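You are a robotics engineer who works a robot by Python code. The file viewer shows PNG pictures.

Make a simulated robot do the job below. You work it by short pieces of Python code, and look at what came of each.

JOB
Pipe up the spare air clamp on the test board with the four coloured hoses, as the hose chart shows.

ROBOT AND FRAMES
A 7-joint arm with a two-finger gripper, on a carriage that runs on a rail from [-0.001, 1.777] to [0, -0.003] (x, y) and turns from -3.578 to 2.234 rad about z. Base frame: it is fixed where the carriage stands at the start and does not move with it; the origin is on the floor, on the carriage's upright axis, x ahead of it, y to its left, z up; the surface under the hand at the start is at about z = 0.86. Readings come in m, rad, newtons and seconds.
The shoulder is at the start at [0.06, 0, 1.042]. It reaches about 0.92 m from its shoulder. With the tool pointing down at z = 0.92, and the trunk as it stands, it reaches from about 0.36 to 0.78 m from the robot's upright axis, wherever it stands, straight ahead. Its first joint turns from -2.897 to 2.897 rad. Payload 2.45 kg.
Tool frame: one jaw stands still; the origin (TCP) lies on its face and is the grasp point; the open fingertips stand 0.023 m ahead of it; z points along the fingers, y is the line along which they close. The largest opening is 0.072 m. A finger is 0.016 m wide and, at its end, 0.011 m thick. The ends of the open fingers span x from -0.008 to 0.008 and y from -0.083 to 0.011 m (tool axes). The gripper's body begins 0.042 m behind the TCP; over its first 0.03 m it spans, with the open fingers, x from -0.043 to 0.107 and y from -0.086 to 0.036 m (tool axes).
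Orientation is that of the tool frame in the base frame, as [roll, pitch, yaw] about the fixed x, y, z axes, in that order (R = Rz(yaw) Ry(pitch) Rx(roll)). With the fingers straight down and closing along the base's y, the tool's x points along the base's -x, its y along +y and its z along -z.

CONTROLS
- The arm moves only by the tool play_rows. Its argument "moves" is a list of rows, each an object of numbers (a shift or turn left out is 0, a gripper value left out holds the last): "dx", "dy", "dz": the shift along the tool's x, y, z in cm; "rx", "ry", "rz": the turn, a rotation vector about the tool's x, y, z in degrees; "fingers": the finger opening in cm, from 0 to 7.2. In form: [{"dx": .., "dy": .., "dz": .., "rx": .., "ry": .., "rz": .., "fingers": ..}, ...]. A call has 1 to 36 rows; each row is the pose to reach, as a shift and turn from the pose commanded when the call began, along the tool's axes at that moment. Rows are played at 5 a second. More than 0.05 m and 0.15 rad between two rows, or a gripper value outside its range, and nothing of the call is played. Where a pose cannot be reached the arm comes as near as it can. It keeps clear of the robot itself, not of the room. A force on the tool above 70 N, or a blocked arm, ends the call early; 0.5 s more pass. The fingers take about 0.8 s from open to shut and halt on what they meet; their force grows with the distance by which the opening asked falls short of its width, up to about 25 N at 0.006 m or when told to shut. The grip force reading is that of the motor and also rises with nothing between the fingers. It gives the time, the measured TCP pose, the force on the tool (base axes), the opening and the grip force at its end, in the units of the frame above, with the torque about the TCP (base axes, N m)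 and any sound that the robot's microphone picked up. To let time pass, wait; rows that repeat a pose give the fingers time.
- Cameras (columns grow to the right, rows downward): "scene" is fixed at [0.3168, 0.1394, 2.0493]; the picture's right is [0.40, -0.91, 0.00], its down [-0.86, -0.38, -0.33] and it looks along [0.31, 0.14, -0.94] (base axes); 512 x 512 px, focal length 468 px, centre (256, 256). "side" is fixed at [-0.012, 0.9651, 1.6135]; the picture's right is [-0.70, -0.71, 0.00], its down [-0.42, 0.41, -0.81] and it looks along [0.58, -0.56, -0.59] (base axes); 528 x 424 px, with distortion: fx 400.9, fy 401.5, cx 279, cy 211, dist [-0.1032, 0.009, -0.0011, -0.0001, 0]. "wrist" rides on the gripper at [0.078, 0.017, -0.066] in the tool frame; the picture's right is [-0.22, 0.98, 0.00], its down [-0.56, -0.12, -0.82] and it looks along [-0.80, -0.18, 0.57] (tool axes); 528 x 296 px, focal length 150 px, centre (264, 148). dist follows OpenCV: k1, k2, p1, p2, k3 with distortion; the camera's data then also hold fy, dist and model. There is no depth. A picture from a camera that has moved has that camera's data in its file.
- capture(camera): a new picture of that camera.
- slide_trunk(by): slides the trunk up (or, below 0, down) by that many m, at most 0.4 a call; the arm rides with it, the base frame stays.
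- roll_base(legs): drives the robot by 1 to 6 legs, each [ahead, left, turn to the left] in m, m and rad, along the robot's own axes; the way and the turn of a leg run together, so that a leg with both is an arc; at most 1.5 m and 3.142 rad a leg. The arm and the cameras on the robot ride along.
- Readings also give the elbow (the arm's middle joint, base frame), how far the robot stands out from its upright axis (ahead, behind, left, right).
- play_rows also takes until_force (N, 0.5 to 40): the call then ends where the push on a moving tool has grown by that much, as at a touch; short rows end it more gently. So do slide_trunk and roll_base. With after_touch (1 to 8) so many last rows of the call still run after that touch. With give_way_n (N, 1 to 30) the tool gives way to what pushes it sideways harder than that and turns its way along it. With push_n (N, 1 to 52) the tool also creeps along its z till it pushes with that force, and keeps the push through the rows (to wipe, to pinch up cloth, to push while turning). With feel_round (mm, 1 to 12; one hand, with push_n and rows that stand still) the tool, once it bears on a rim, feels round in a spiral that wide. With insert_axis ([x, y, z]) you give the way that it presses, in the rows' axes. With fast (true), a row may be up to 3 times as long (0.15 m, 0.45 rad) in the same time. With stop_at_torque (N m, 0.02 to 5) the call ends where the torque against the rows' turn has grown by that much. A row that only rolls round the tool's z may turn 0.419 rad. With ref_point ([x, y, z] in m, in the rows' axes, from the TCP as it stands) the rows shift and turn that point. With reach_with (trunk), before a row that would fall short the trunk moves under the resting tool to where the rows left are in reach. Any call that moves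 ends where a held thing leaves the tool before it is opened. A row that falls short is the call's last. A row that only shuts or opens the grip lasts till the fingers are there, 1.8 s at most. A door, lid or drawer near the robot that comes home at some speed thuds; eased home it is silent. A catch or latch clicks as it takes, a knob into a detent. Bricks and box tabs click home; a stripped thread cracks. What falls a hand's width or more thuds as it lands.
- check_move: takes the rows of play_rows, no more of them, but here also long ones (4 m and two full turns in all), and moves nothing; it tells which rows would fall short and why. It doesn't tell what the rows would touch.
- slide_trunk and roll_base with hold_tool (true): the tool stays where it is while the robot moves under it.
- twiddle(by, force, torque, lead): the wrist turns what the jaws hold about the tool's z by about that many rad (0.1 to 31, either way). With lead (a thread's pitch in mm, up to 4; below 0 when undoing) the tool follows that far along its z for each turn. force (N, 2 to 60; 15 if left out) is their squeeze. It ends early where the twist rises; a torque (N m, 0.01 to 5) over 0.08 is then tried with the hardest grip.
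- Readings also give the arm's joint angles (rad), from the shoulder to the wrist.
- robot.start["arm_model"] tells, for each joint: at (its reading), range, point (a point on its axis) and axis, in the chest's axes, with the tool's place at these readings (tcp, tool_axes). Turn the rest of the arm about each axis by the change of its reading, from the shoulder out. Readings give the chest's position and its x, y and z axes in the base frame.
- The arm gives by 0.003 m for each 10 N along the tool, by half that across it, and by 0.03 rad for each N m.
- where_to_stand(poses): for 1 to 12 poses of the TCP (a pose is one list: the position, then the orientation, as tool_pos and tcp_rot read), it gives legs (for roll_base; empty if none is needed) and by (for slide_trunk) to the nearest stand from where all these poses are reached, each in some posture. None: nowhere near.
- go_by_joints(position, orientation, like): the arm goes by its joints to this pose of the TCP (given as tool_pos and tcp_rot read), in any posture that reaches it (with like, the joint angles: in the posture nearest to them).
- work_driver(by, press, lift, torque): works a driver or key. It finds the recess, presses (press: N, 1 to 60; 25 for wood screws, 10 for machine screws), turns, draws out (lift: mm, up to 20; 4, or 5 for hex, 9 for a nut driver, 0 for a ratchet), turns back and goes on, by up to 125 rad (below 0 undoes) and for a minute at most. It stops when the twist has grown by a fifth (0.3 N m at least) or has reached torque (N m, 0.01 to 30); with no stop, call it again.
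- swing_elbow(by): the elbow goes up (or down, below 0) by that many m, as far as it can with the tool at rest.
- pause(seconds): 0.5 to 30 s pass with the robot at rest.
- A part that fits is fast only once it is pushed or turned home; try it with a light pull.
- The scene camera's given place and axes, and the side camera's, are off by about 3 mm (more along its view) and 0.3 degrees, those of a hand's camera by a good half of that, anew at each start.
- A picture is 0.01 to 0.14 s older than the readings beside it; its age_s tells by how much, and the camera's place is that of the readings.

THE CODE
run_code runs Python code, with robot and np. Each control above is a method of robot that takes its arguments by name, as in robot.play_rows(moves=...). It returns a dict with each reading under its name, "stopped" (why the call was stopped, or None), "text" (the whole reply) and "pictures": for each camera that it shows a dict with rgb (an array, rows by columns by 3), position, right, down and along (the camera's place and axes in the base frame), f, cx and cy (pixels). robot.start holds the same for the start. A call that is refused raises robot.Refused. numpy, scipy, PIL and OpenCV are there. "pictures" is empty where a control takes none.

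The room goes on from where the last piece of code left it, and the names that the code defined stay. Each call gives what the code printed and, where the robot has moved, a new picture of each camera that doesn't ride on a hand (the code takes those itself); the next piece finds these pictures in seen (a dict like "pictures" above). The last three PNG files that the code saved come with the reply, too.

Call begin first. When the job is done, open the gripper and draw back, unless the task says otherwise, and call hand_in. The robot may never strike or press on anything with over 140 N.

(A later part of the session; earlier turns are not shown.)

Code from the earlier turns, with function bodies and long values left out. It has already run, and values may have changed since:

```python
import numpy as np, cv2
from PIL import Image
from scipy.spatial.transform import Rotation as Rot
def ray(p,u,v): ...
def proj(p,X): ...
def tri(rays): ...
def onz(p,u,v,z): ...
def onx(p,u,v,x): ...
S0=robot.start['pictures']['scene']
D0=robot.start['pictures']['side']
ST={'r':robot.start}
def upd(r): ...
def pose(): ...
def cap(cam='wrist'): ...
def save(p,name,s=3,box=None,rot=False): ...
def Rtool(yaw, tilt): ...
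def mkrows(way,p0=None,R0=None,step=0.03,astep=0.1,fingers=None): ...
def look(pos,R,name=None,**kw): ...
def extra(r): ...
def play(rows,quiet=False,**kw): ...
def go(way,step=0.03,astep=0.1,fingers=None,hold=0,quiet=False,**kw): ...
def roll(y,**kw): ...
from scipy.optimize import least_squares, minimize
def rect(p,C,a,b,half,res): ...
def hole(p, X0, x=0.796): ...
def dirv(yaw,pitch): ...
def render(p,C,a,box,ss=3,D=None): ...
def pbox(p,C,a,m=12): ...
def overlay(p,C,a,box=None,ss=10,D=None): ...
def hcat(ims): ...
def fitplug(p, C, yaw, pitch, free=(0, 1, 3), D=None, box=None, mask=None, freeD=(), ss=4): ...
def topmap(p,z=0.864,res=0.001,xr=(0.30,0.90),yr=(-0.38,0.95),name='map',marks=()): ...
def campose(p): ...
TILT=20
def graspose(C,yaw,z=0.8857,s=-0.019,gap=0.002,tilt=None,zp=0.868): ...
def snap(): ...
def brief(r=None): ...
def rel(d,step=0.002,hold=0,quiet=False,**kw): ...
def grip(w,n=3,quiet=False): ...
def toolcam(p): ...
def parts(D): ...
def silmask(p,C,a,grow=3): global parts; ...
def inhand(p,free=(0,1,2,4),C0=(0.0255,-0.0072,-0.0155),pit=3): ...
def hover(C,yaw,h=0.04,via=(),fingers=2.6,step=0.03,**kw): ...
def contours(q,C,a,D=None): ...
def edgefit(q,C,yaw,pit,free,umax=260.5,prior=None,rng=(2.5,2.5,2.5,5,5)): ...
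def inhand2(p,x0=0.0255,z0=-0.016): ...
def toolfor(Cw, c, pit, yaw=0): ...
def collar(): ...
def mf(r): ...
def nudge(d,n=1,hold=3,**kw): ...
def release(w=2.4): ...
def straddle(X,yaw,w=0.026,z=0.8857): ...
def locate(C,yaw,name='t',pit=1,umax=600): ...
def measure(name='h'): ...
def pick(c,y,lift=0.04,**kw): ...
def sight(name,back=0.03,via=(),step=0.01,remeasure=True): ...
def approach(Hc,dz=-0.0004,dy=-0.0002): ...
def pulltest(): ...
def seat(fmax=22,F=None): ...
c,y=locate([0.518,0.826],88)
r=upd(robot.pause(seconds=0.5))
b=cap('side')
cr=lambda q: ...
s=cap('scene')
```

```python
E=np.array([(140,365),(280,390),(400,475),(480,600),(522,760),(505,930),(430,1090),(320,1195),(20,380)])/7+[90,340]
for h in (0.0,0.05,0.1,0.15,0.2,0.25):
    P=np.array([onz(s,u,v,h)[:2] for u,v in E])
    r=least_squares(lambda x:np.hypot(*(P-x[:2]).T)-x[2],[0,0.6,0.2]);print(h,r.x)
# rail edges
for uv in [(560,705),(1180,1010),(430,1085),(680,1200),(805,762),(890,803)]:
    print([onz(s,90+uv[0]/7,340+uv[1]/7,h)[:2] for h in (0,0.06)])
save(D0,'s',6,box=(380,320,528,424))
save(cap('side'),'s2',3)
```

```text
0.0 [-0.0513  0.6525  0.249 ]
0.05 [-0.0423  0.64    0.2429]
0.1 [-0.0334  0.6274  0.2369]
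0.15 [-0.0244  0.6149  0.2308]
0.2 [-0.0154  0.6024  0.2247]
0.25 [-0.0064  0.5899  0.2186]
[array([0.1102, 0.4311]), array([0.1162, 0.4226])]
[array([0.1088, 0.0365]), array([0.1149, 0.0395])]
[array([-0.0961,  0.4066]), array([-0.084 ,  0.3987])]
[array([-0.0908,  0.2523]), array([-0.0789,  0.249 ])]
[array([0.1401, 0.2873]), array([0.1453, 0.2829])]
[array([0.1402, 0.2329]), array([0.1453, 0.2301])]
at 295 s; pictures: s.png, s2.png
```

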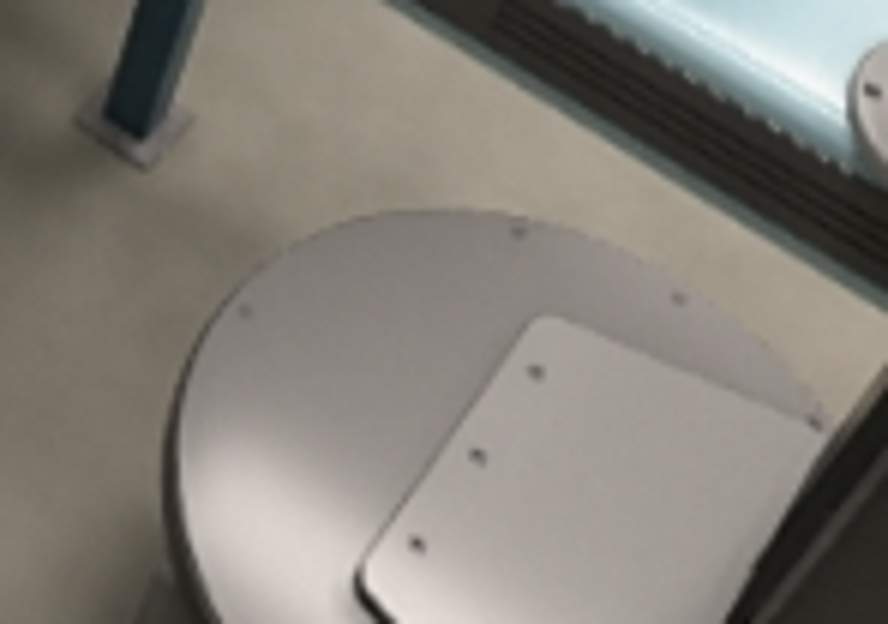

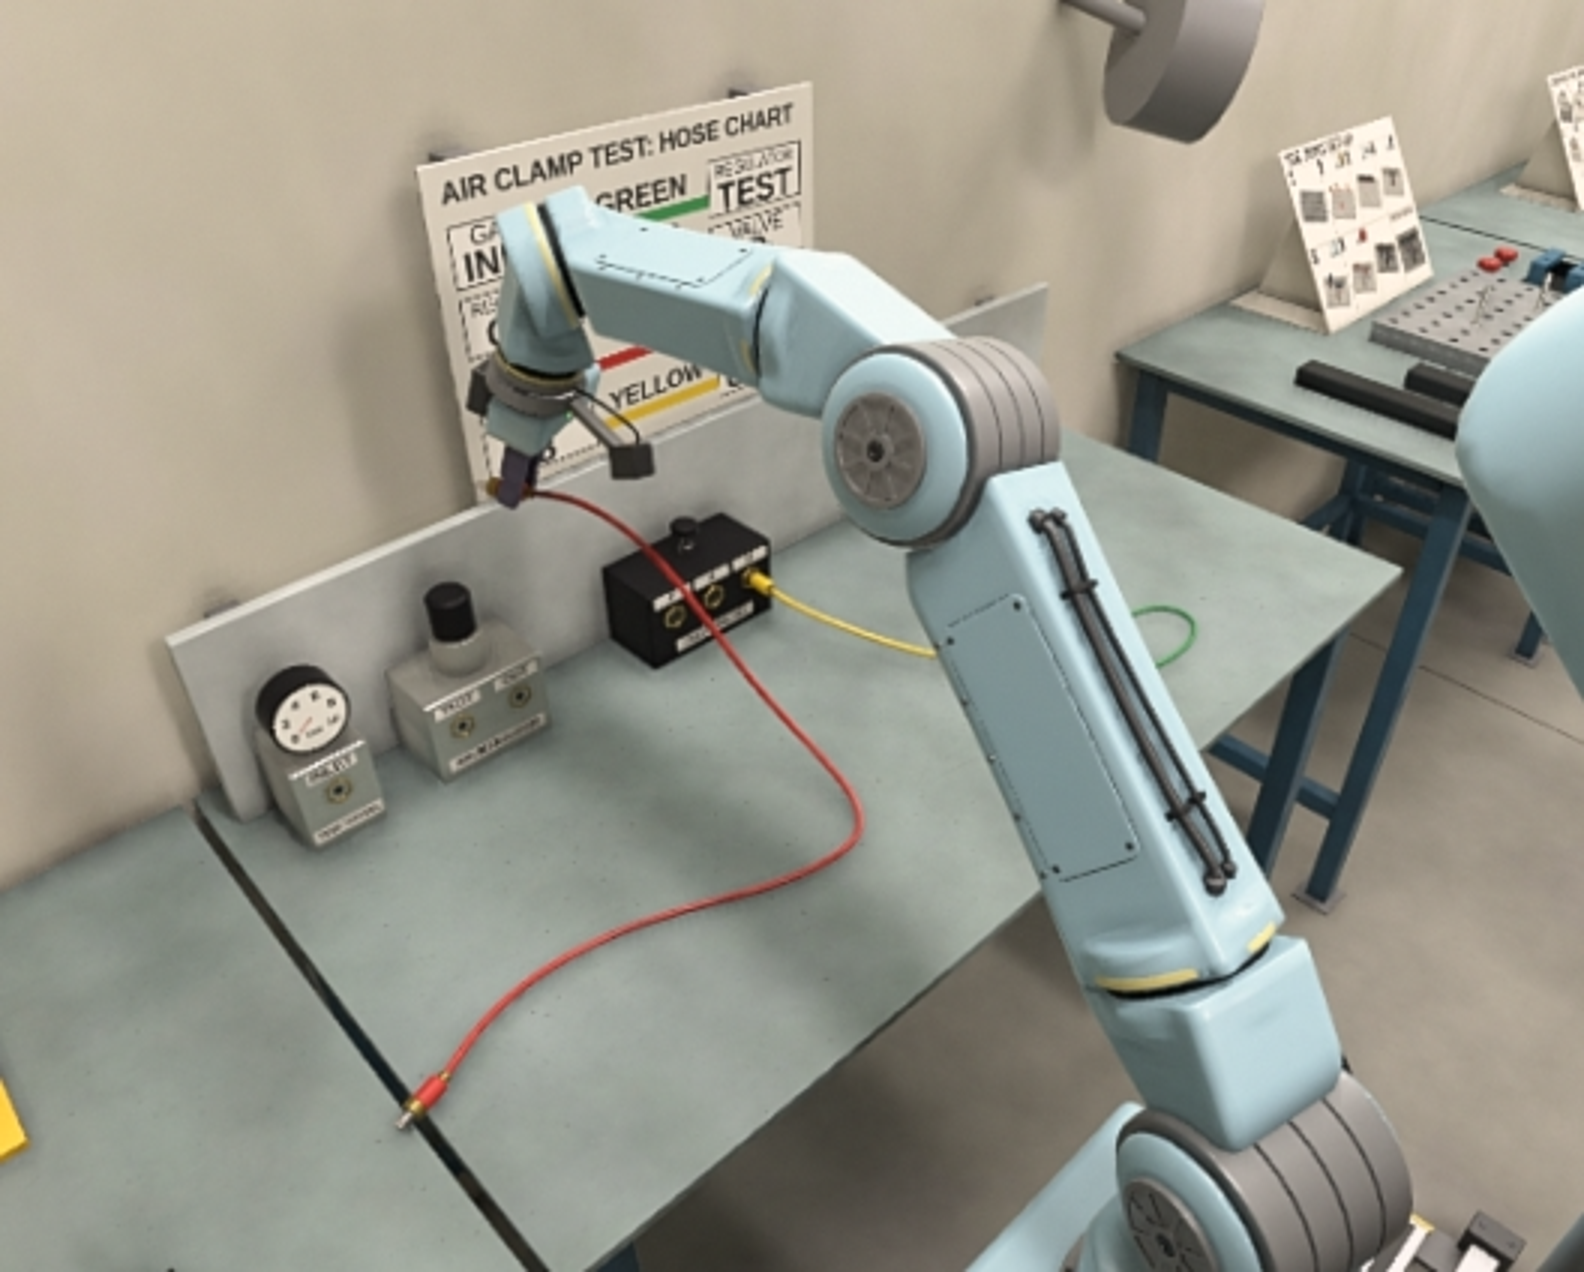

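```python
for uv in [(108,381),(35,494),(0,488),(26,343)]: print(onz(S0,uv[0]/3,uv[1]/3,0.865))
way=[([0.70,0.70,1.07],Rtool(50,TILT)),([0.645,0.77,0.96],Rtool(70,TILT)),([0.62,0.785,0.895],Rtool(78,TILT))]
go(way,step=0.012,astep=0.07,hold=3)
r=upd(robot.pause(seconds=2))
topmap(cap('scene'),yr=(-0.2,1.2))
```

```text
[0.8095 1.0721 0.865 ]
[0.6725 1.0663 0.865 ]
[0.6644 1.1009 0.865 ]
[0.8145 1.1718 0.865 ]
t 301.7 pos [0.6198 0.7862 0.8935] rot [-3.139  0.35  -1.782] F [-0.2, 0.2, -0.4] T [-0.02, 0.0, 0.01] w 0.0135 gf 25.6 stop None
   q [0.152, 0.927, 0.613, 1.614, -0.468, 0.653, -1.073] elbow [0.4036, 0.5683, 1.2615] base [-0.0027, 0.5937, 0.003] chestz 1.0436
   >> mean force: [0.32, 0.07, -0.9]
at 304 s; pictures: scene, side, map.png
```

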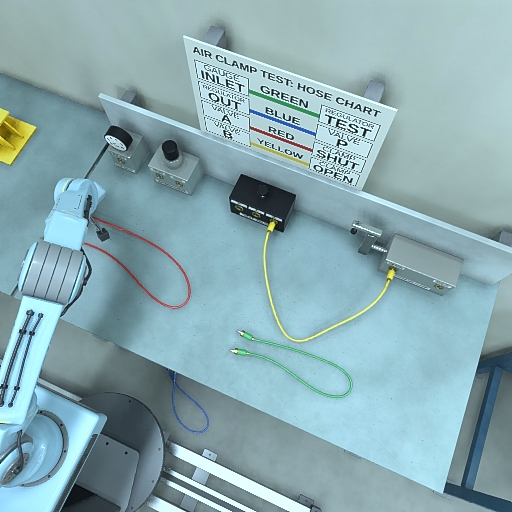

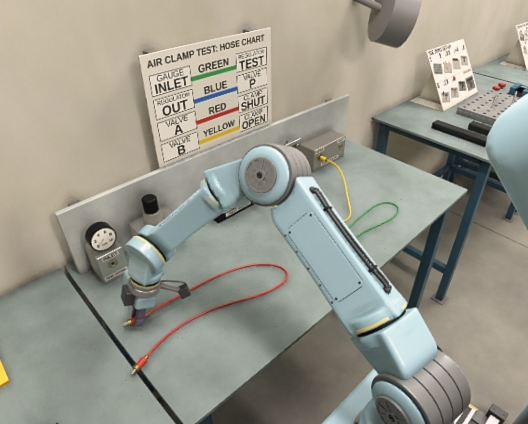

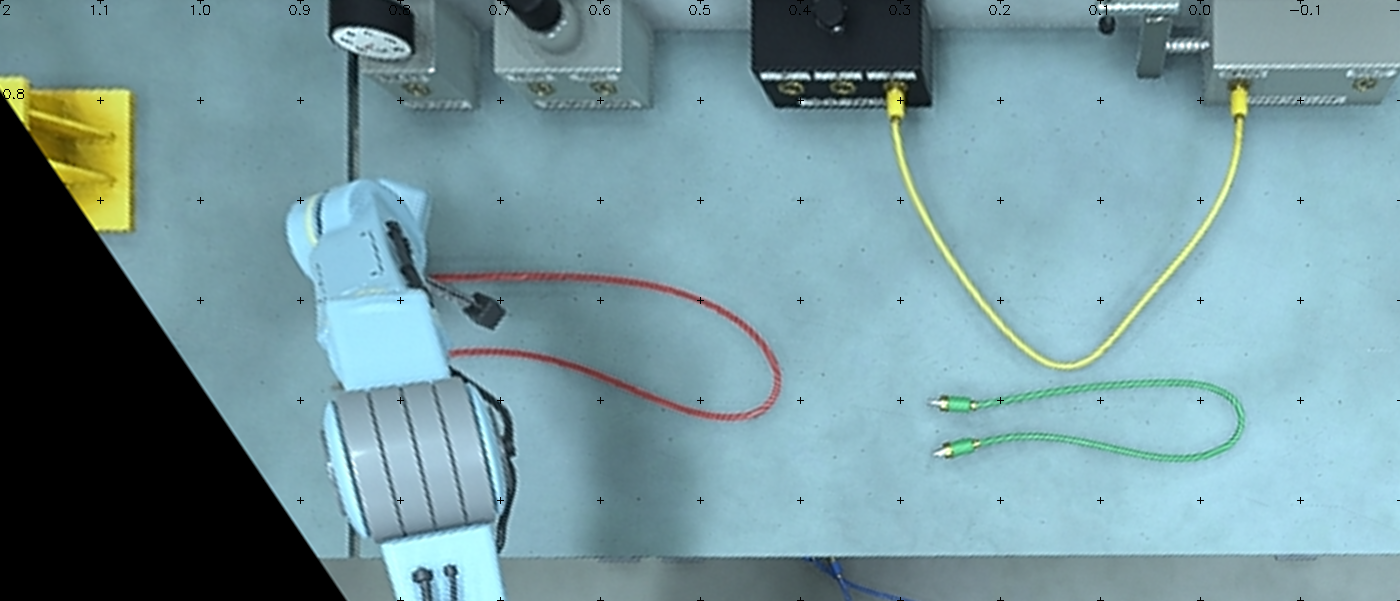

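```python
go(([0.605,0.79,0.893],Rtool(92,TILT)),step=0.005,astep=0.05,hold=2,quiet=True)
rel([0,0,-0.009],step=0.001,until_force=2.5,quiet=True)
grip(2.2,n=6,quiet=True)
rel([-0.002,0,0.002],hold=3,quiet=True)
rel([0,0,0.12],step=0.012,quiet=True)
roll(0.05)
topmap(cap('scene'),yr=(-0.2,1.2))
```

```text
>> mean force: [-0.36, 0.1, 0.11]
   >> mean force: [-0.23, -0.2, 2.46]
   >> mean force: [-0.05, -0.1, -0.17]
t 315.8 pos [0.6036 0.2511 1.006 ] rot [-3.14   0.351 -1.53 ] F [0.3, 0.3, 0.5] T [0.01, -0.01, -0.06] w 0.0215 gf 0.1 stop None
   q [0.229, 0.791, 0.77, 1.552, -0.511, 1.007, -1.388] elbow [0.369, 0.0159, 1.3125] base [0.0018, 0.0521, 0.004] chestz 1.0434
at 316 s; pictures: scene, side, map.png
```

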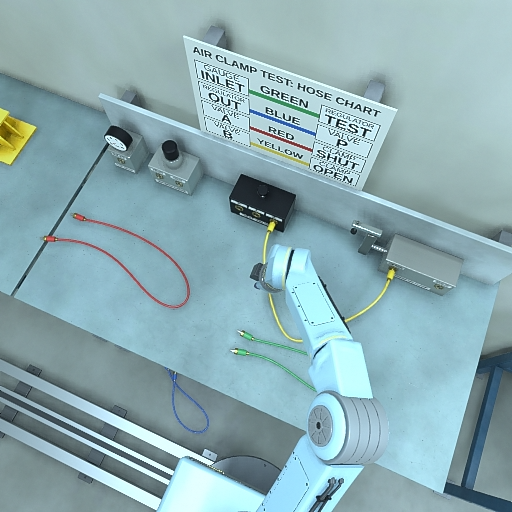

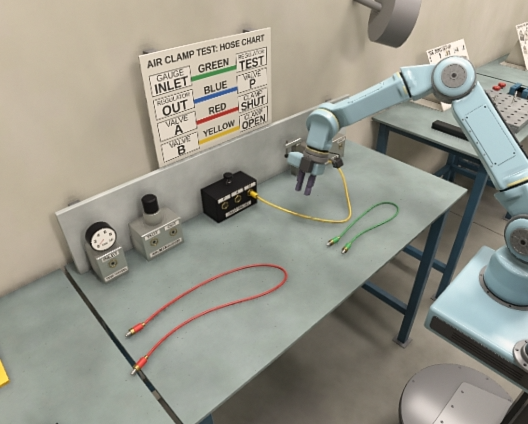

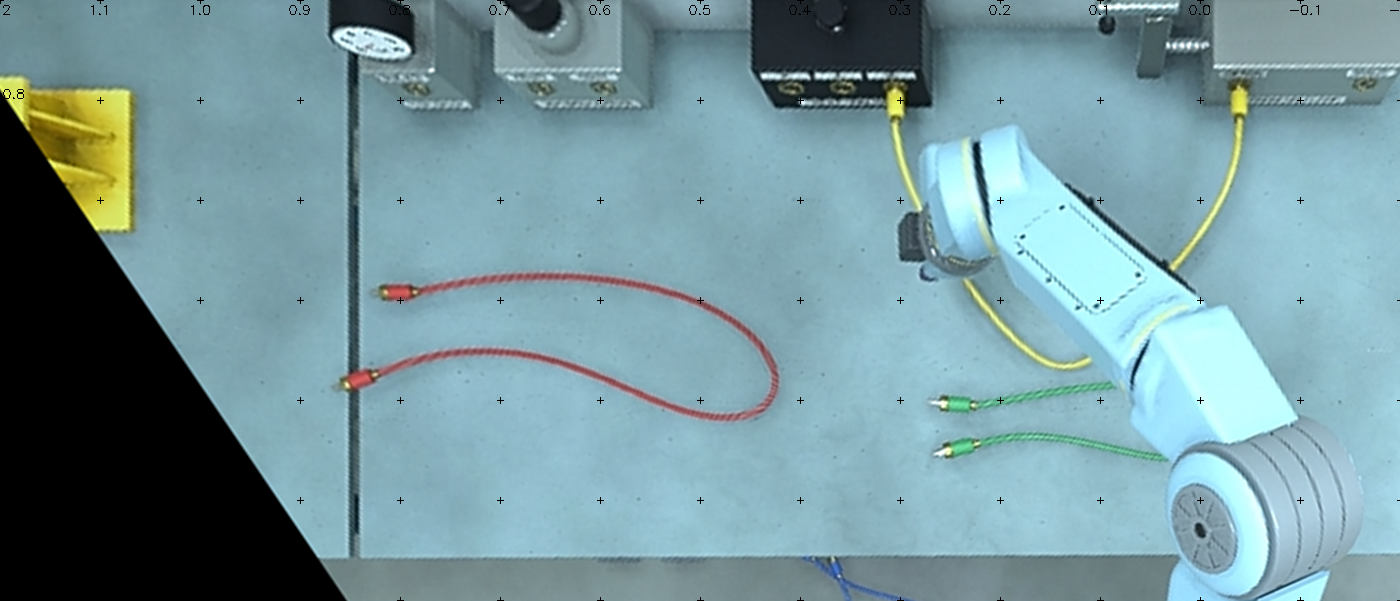

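```python
go([([0.50,0.05,0.98],Rtool(30,5)),([0.485,-0.03,0.92],Rtool(0,0))],fingers=2.4,astep=0.12,hold=1)
p=snap()
def rectmap(p,C,half=0.08,res=0.00025,z=0.8635,name='t'):
    C=np.array([C[0],C[1],z]);t=rect(p,C,[0,-1,0],[-1,0,0],half,res).copy();n=t.shape[0]//2
    for x in np.arange(np.ceil((C[0]-half)/0.02),(C[0]+half)/0.02)*0.02:
        r=int(round(n-(x-C[0])/res));cv2.putText(t,f'{x:.2f}',(2,r),0,0.4,(0,0,0),1)
        for y in np.arange(np.ceil((C[1]-half)/0.02),(C[1]+half)/0.02)*0.02:
            c=int(round(n-(y-C[1])/res));cv2.drawMarker(t,(c,r),(255,0,255),cv2.MARKER_CROSS,6,1);cv2.putText(t,f'{y:.2f}',(c-14,12),0,0.4,(0,0,0),1)
    if name: Image.fromarray(t).save(name+'.png')
    return t
rectmap(p,[0.48,-0.02]);save(p,'a1',2)
```

```text
t 319.3 pos [ 0.4849 -0.0322  0.9199] rot [ 3.14   0.001 -3.141] F [0.8, -0.2, 0.5] T [0.04, 0.0, -0.03] w 0.0233 gf 0.0 stop None
   q [0.302, 0.559, 0.124, 2.093, -0.279, 0.576, -0.223] elbow [0.3003, -0.0102, 1.3681] base [0.0018, 0.0517, 0.004] chestz 1.0442
at 319 s; pictures: scene, side, t.png, a1.png
```

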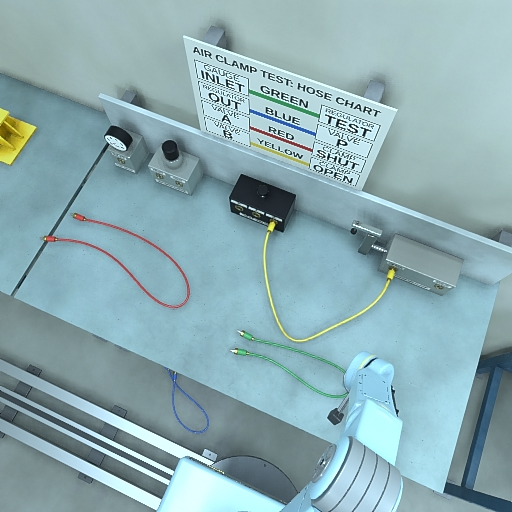

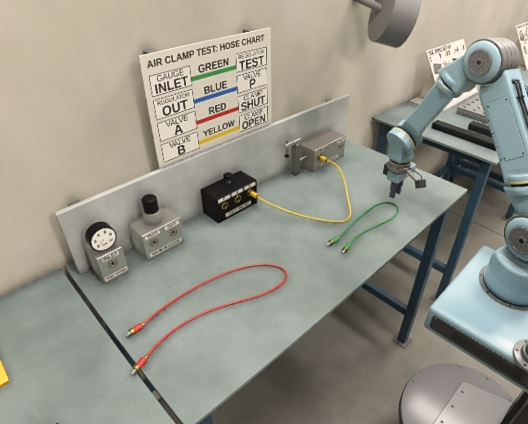

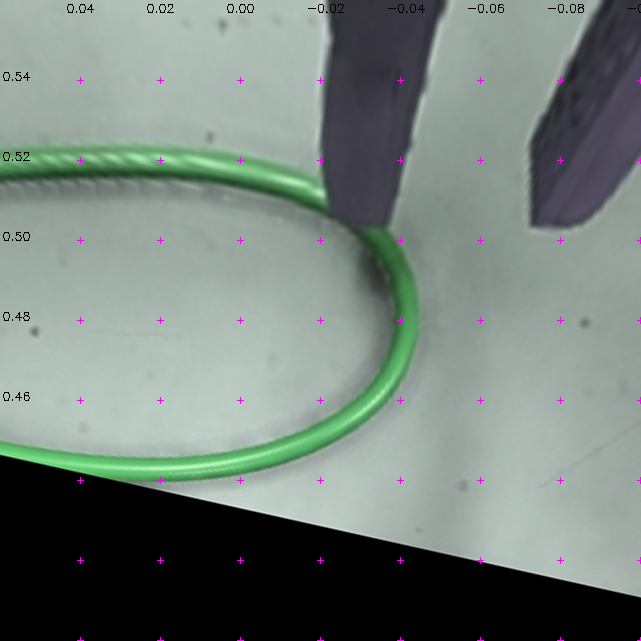

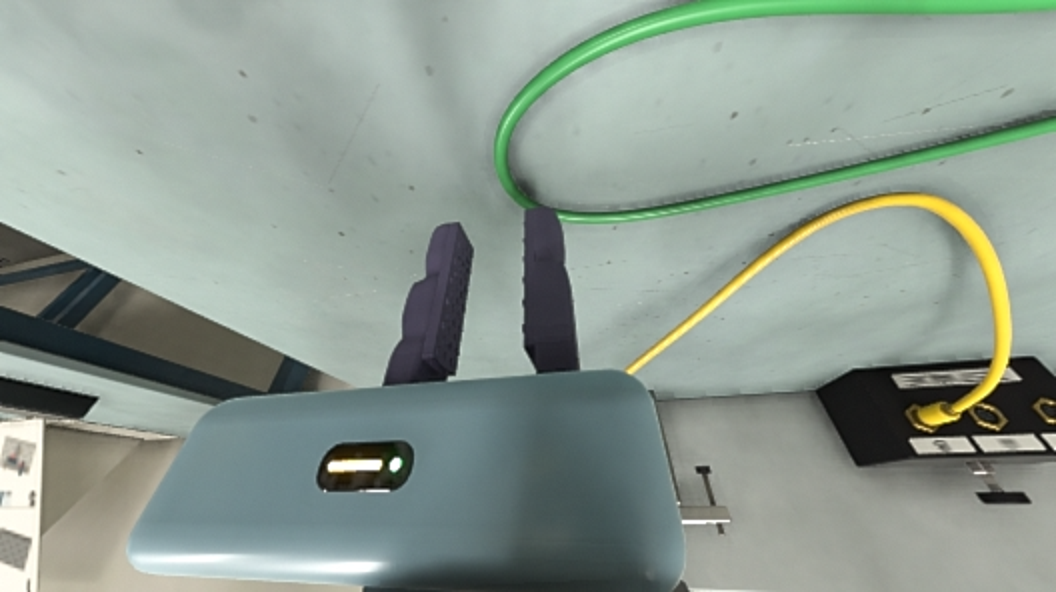

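```python
R=Rtool(0,0)
go(([0.481,-0.0352,0.892],R),step=0.006,quiet=True)
rel([0,0,-0.012],step=0.001,until_force=2.5,quiet=True);snap();print(pose()[0])
grip(0,n=4)
rel([0,0.005,0.05],step=0.005,hold=2)
save(snap(),'a1',2)
```

```text
t 323.5 pos [ 0.4817 -0.035   0.8827] rot [ 3.14   0.001 -3.139] F [0.1, 0.2, 0.5] T [-0.01, -0.04, -0.04] w 0.0233 gf 0.1 stop stopped in row 12: the force on the tool changed by as much as was asked; the commanded pose now lies on the row's line, as far along as the tool got
   q [0.295, 0.632, 0.101, 2.117, -0.267, 0.461, -0.188] elbow [0.3233, -0.0186, 1.349] base [0.0018, 0.0517, 0.004] chestz 1.0442
   >> stopped in row 12: the force on the tool changed by as much as was asked; the commanded pose now lies on the row's line, as far along as the tool got
[ 0.4817 -0.0356  0.8828]
t 329.2 pos [ 0.4815 -0.0326  0.8848] rot [ 3.14   0.001 -3.139] F [0.5, 0.5, 0.1] T [0.03, -0.03, -0.02] w 0.0048 gf 24.8 stop None
   q [0.291, 0.632, 0.101, 2.117, -0.267, 0.461, -0.187] elbow [0.3198, -0.0164, 1.3458] base [0.0018, 0.0517, 0.004] chestz 1.0442
   >> mean force: [0.03, 0.22, -0.01]
t 332.0 pos [ 0.4815 -0.029   0.9343] rot [ 3.14   0.001 -3.139] F [-0.3, 0.3, -0.1] T [0.01, 0.05, -0.01] w 0.0048 gf 24.9 stop None
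   q [0.302, 0.522, 0.127, 2.1, -0.279, 0.607, -0.239] elbow [0.2878, -0.0079, 1.3756] base [0.0018, 0.0517, 0.004] chestz 1.0442
   >> mean force: [0.16, 0.11, 0.1]
at 332 s; pictures: scene, side, a1.png
```

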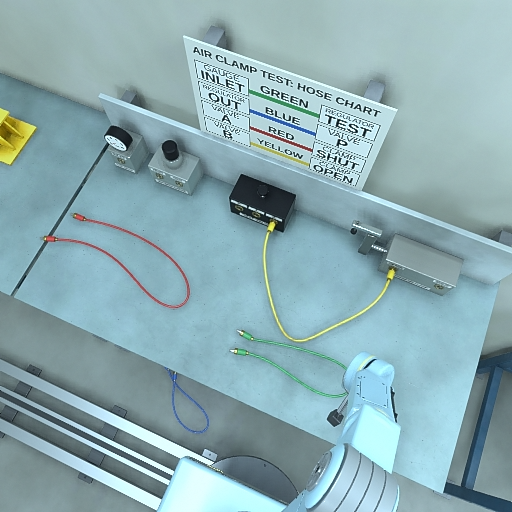

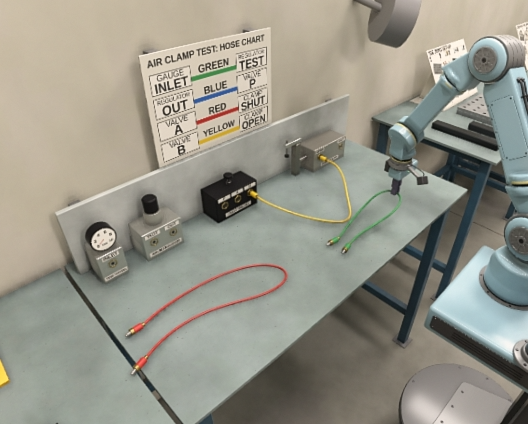

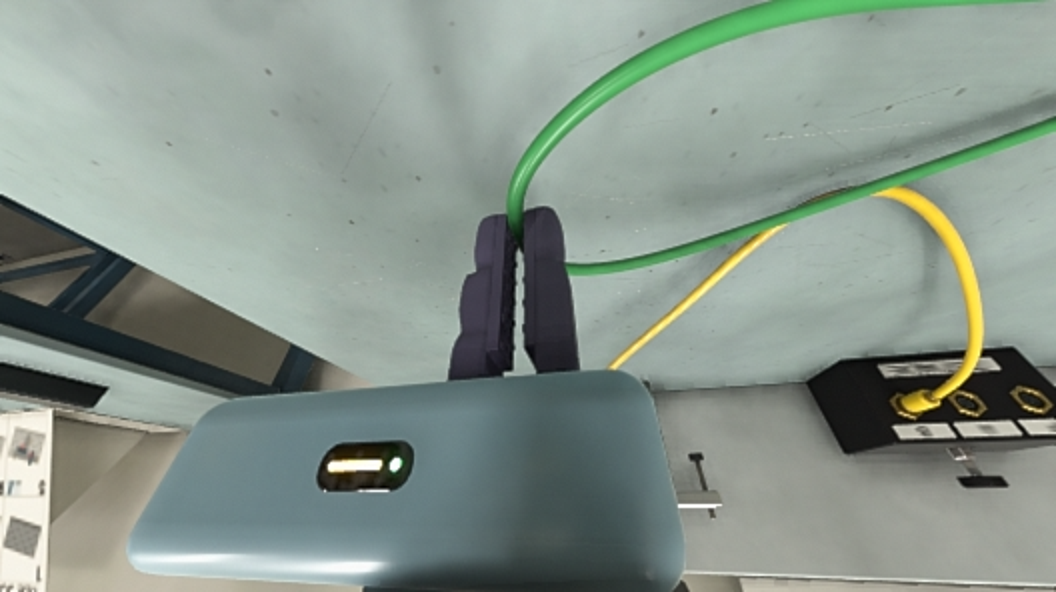

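```python
R=Rtool(0,0)
go([([0.48,0.01,1.03],R),([0.48,0.09,1.13],R),([0.48,0.13,1.2],R),([0.48,0.14,1.26],R)],step=0.013,hold=2)
save(cap('side'),'s',2)
```

```text
t 338.5 pos [0.4812 0.1405 1.2597] rot [-3.139 -0.005  3.141] F [-0.2, 0.2, -0.7] T [-0.01, 0.02, 0.01] w 0.0049 gf 25.1 stop None
   q [0.009, 0.169, 0.248, 1.517, -0.592, 1.768, -0.305] elbow [0.1662, 0.0643, 1.4384] base [0.0018, 0.0517, 0.004] chestz 1.0442
   >> mean force: [-0.47, -0.42, -0.56]
at 339 s; pictures: scene, side, s.png
```

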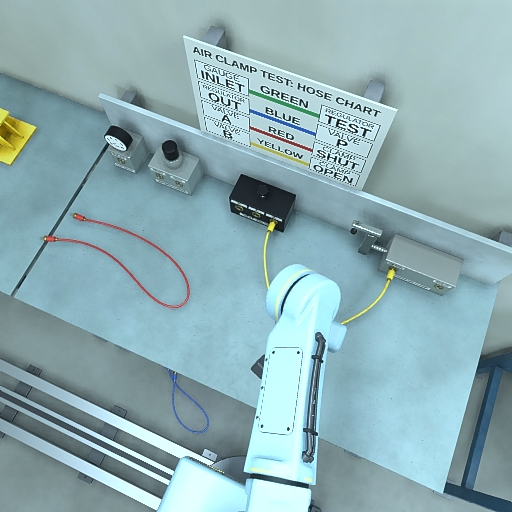

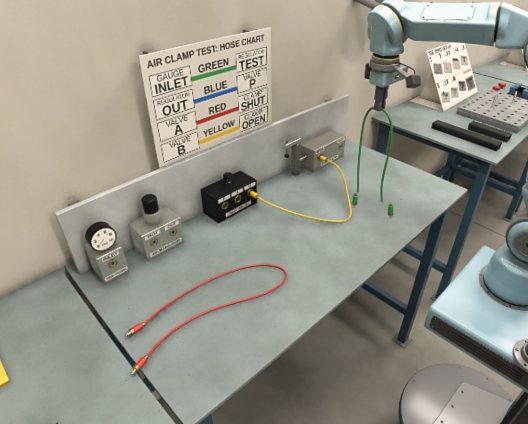

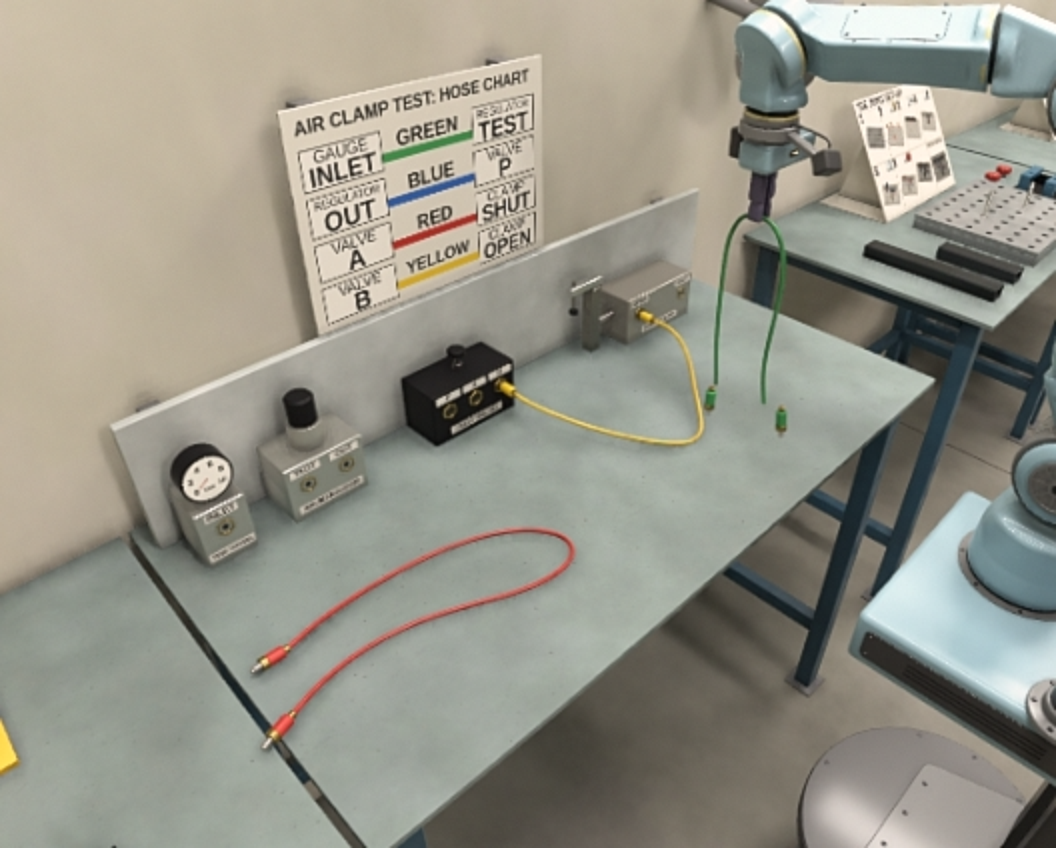

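```python
r=upd(robot.pause(seconds=3));extra(r)
ims=[]
for i in range(3):
    ims.append(np.array(Image.fromarray(cap('side')['rgb']).crop((330,90,430,240)).resize((500,750),Image.BICUBIC)));upd(robot.pause(seconds=1))
Image.fromarray(hcat(ims)).save('s.png')
```

```text
>> mean force: [-0.13, -0.05, -0.87]
at 348 s; pictures: scene, side, s.png
```

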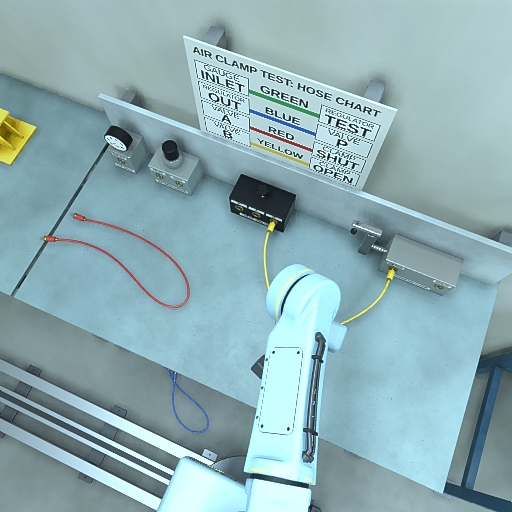

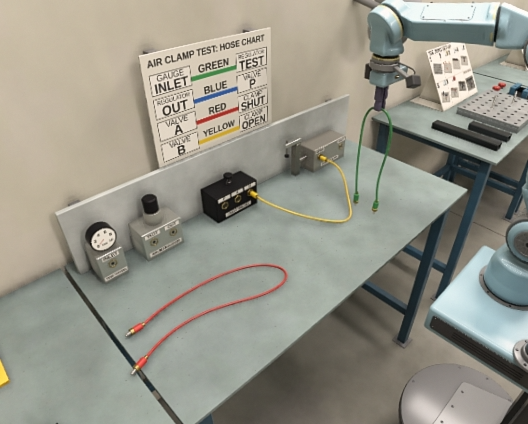

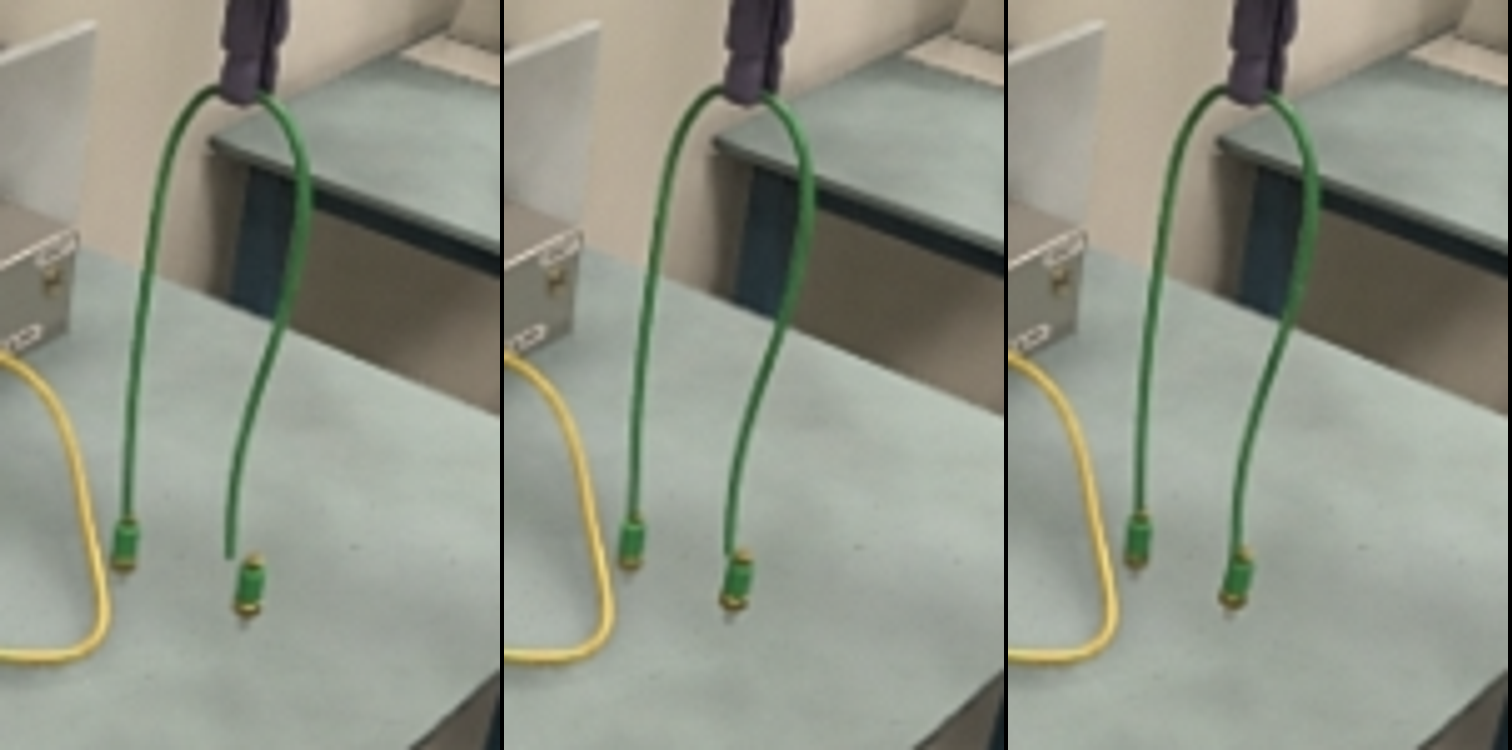

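```python
roll(0.78)
way=[([0.60,0.93,1.26],Rtool(-45,0)),([0.70,0.965,1.24],Rtool(-90,0))]
print(robot.check_move(moves=mkrows(way,step=0.012,astep=0.06))['text'])
go(way,step=0.012,astep=0.06,hold=3)
upd(robot.pause(seconds=3))
save(cap('side'),'s',2);save(snap(),'a1',2)
```

```text
t 356.2 pos [0.48   0.8703 1.2582] rot [-3.139 -0.005 -3.14 ] F [-0.8, 1.0, -1.9] T [-0.01, 0.03, 0.02] w 0.0049 gf 24.7 stop None
   q [0.01, 0.169, 0.248, 1.517, -0.59, 1.766, -0.304] elbow [0.1651, 0.7943, 1.4391] base [0.0016, 0.7819, 0.007] chestz 1.0427
would fall short: row 23, 24, 25, 26, 27, 28 (row 23: the arm is stretched; short by 0.003 m and 0.017 rad; no clear posture reaches the last pose from here; it does with the tool turned by [0.0, -0.524, 0.0] rad about the base axes; with reach_with the robot looks for a place from which the rows are in reach)
t 361.4 pos [0.6616 0.9519 1.2476] rot [-3.139  0.003  1.875] F [-0.1, -0.3, -1.7] T [-0.04, 0.02, 0.02] w 0.0049 gf 24.9 stop None
   q [-0.265, 0.918, 0.016, 0.229, -1.124, 2.655, 0.433] elbow [0.3913, 0.8784, 1.2583] base [0.0016, 0.7823, 0.007] chestz 1.0431
   >> out of reach, approached as far as the arm can: row 23 (row 23: the arm is stretched; short by 0.004 m and 0.017 rad)
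at 365 s; pictures: scene, side, s.png, a1.png
```

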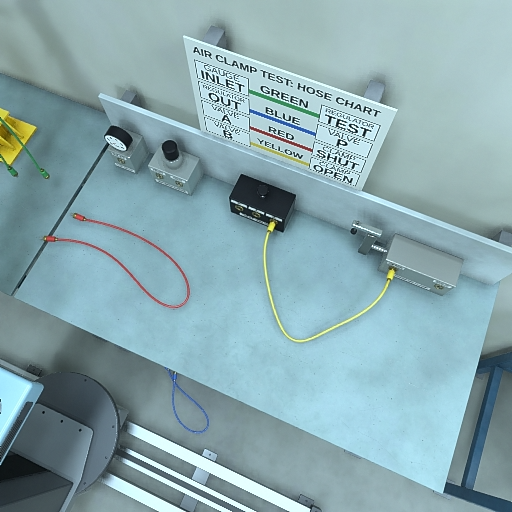

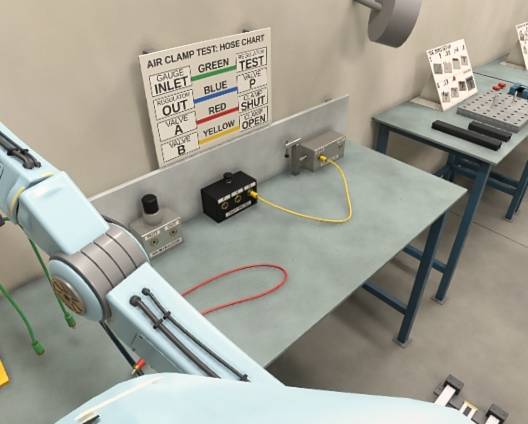

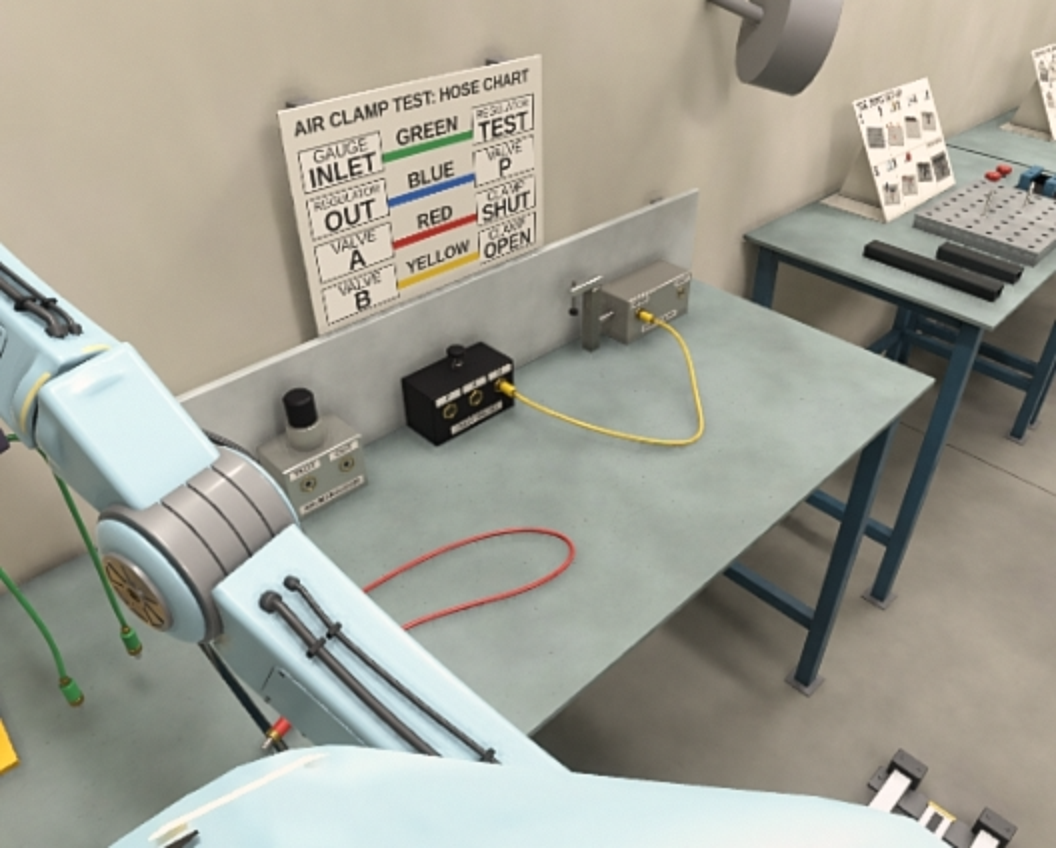

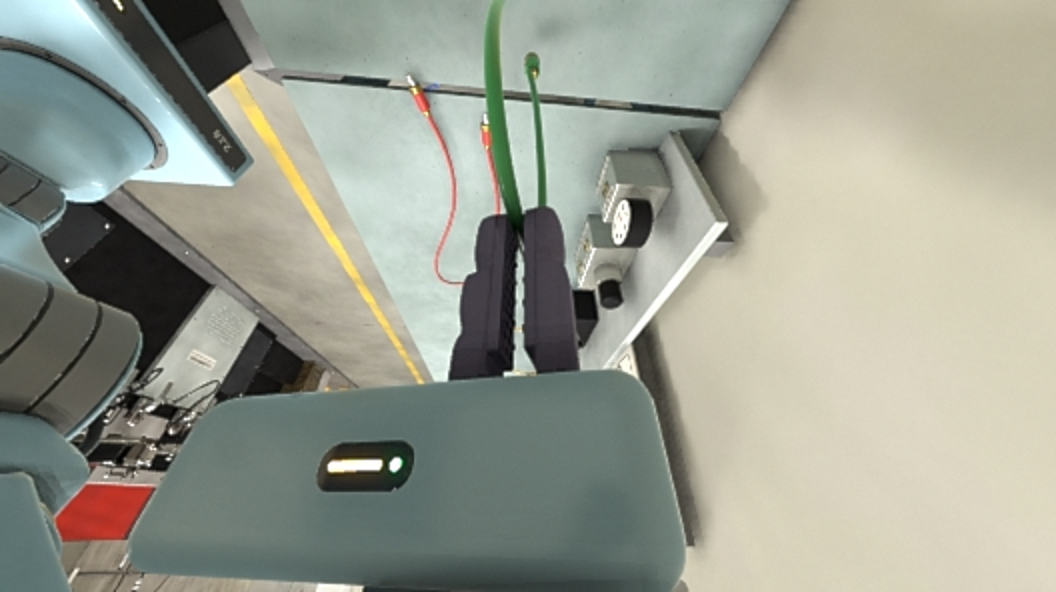

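```python
sc,sd=cap('scene'),cap('side')
for a,b in [((45,176),(66,322)),((14,173),(37,348))]: print(tri([ray(sc,*a),ray(sd,*b)]))
def Ry(d): return Rot.from_euler('y',-d,degrees=True).as_matrix()
def safe(way,**kw):
    if isinstance(way,tuple): way=[way]
    k={x:kw[x] for x in('step','astep') if x in kw}
    t=robot.check_move(moves=mkrows(way,**k))['text']
    if 'every row is in reach' not in t: print('NOT MOVED:',t);return None
    return go(way,**kw)
safe([([0.68,0.955,1.235],Ry(12)@Rtool(-80,0)),([0.735,0.96,1.22],Ry(25)@Rtool(-90,0))],step=0.008,astep=0.04,hold=3)
upd(robot.pause(seconds=2))
save(cap('scene'),'s',6,box=(0,100,150,260));save(snap(),'a1',2)
```

```text
(array([0.6657, 0.9181, 0.9387]), array([0.0111, 0.0111]))
(array([0.6353, 0.9905, 0.9478]), array([0.0088, 0.0088]))
t 372.4 pos [0.7354 0.961  1.2215] rot [ 2.704 -0.004  1.567] F [0.5, -0.3, -1.0] T [-0.01, 0.01, 0.0] w 0.0049 gf 24.2 stop None
   q [-0.278, 0.752, 0.007, 0.719, -0.56, 1.484, 1.449] elbow [0.3525, 0.8712, 1.3161] base [0.0016, 0.7823, 0.007] chestz 1.044
   >> mean force: [0.52, 0.35, -1.15]
at 375 s; pictures: scene, side, s.png, a1.png
```

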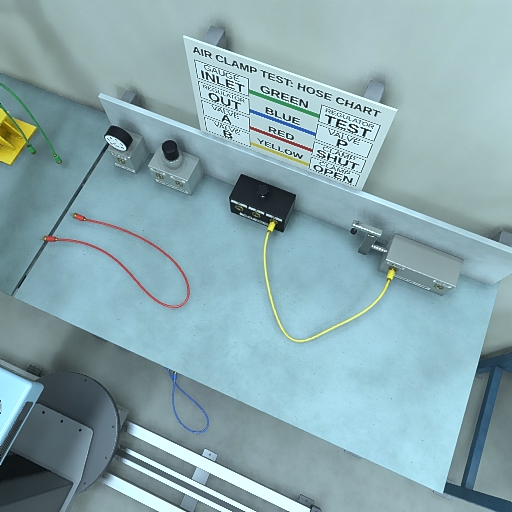

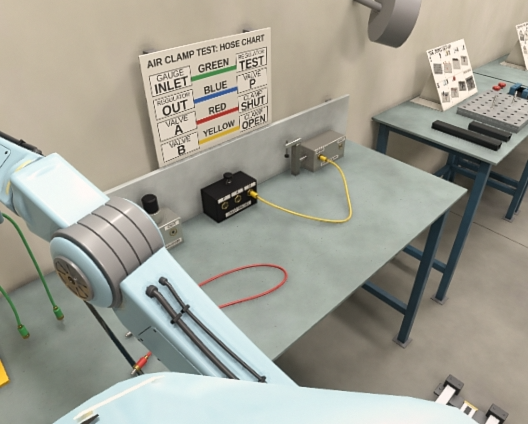

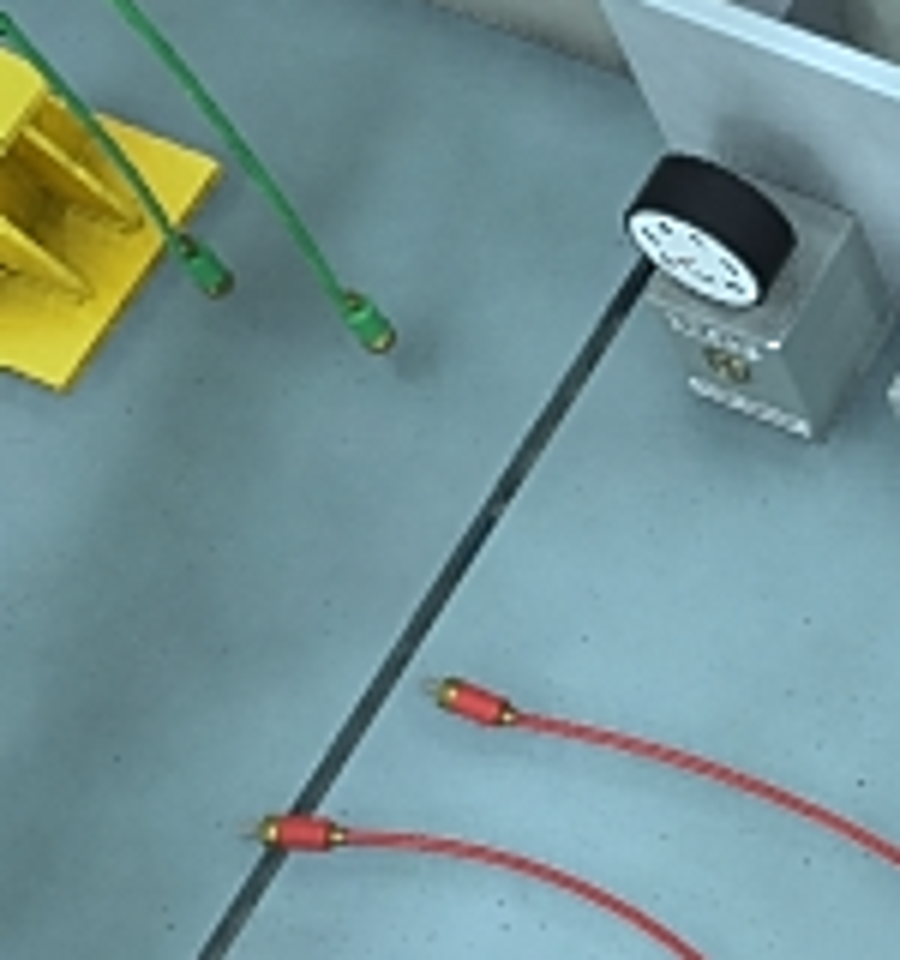

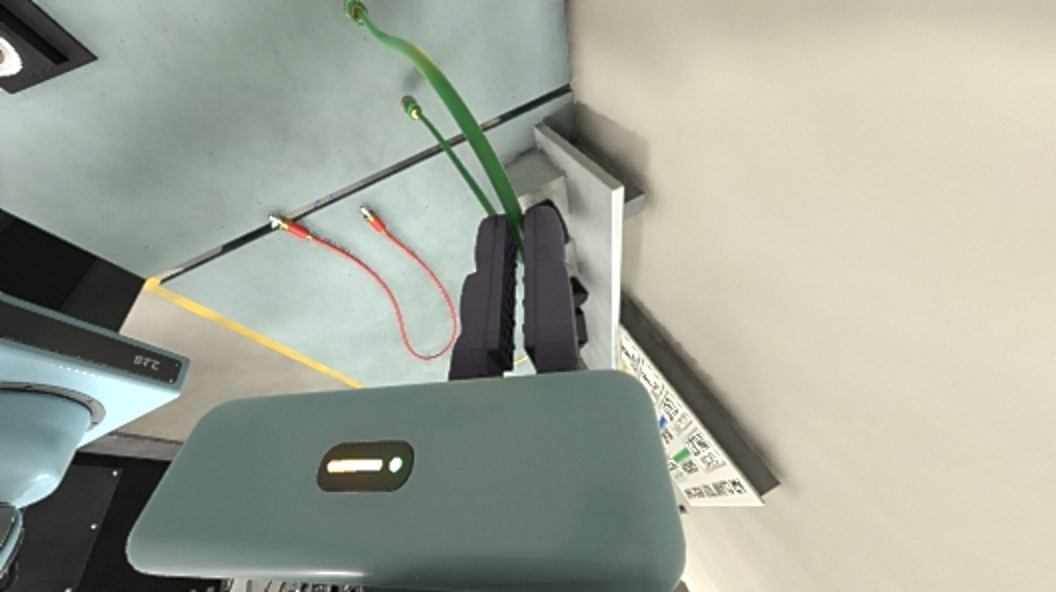

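```python
Rm=Rtool(-90,0)
safe([([0.76,0.955,1.21],Ry(27)@Rm)],step=0.006,astep=0.04,hold=8,quiet=True)
safe([([0.745,0.955,1.195],Ry(25)@Rm),([0.705,0.955,1.178],Ry(20)@Rm),([0.63,0.955,1.13],Ry(10)@Rm),([0.555,0.955,1.055],Ry(3)@Rm)],step=0.009,astep=0.04)
save(cap('scene'),'s',5,box=(0,100,150,280))
```

```text
>> mean force: [0.14, 0.03, -0.91]
t 387.5 pos [0.5563 0.955  1.0545] rot [3.082 0.003 1.567] F [0.4, -0.4, 0.7] T [-0.01, -0.05, 0.0] w 0.0049 gf 24.7 stop None
   q [-0.244, 0.492, 0.127, 1.669, -0.4, 1.093, 1.702] elbow [0.2765, 0.8442, 1.3822] base [0.0016, 0.7823, 0.007] chestz 1.0453
at 387 s; pictures: scene, side, s.png
```

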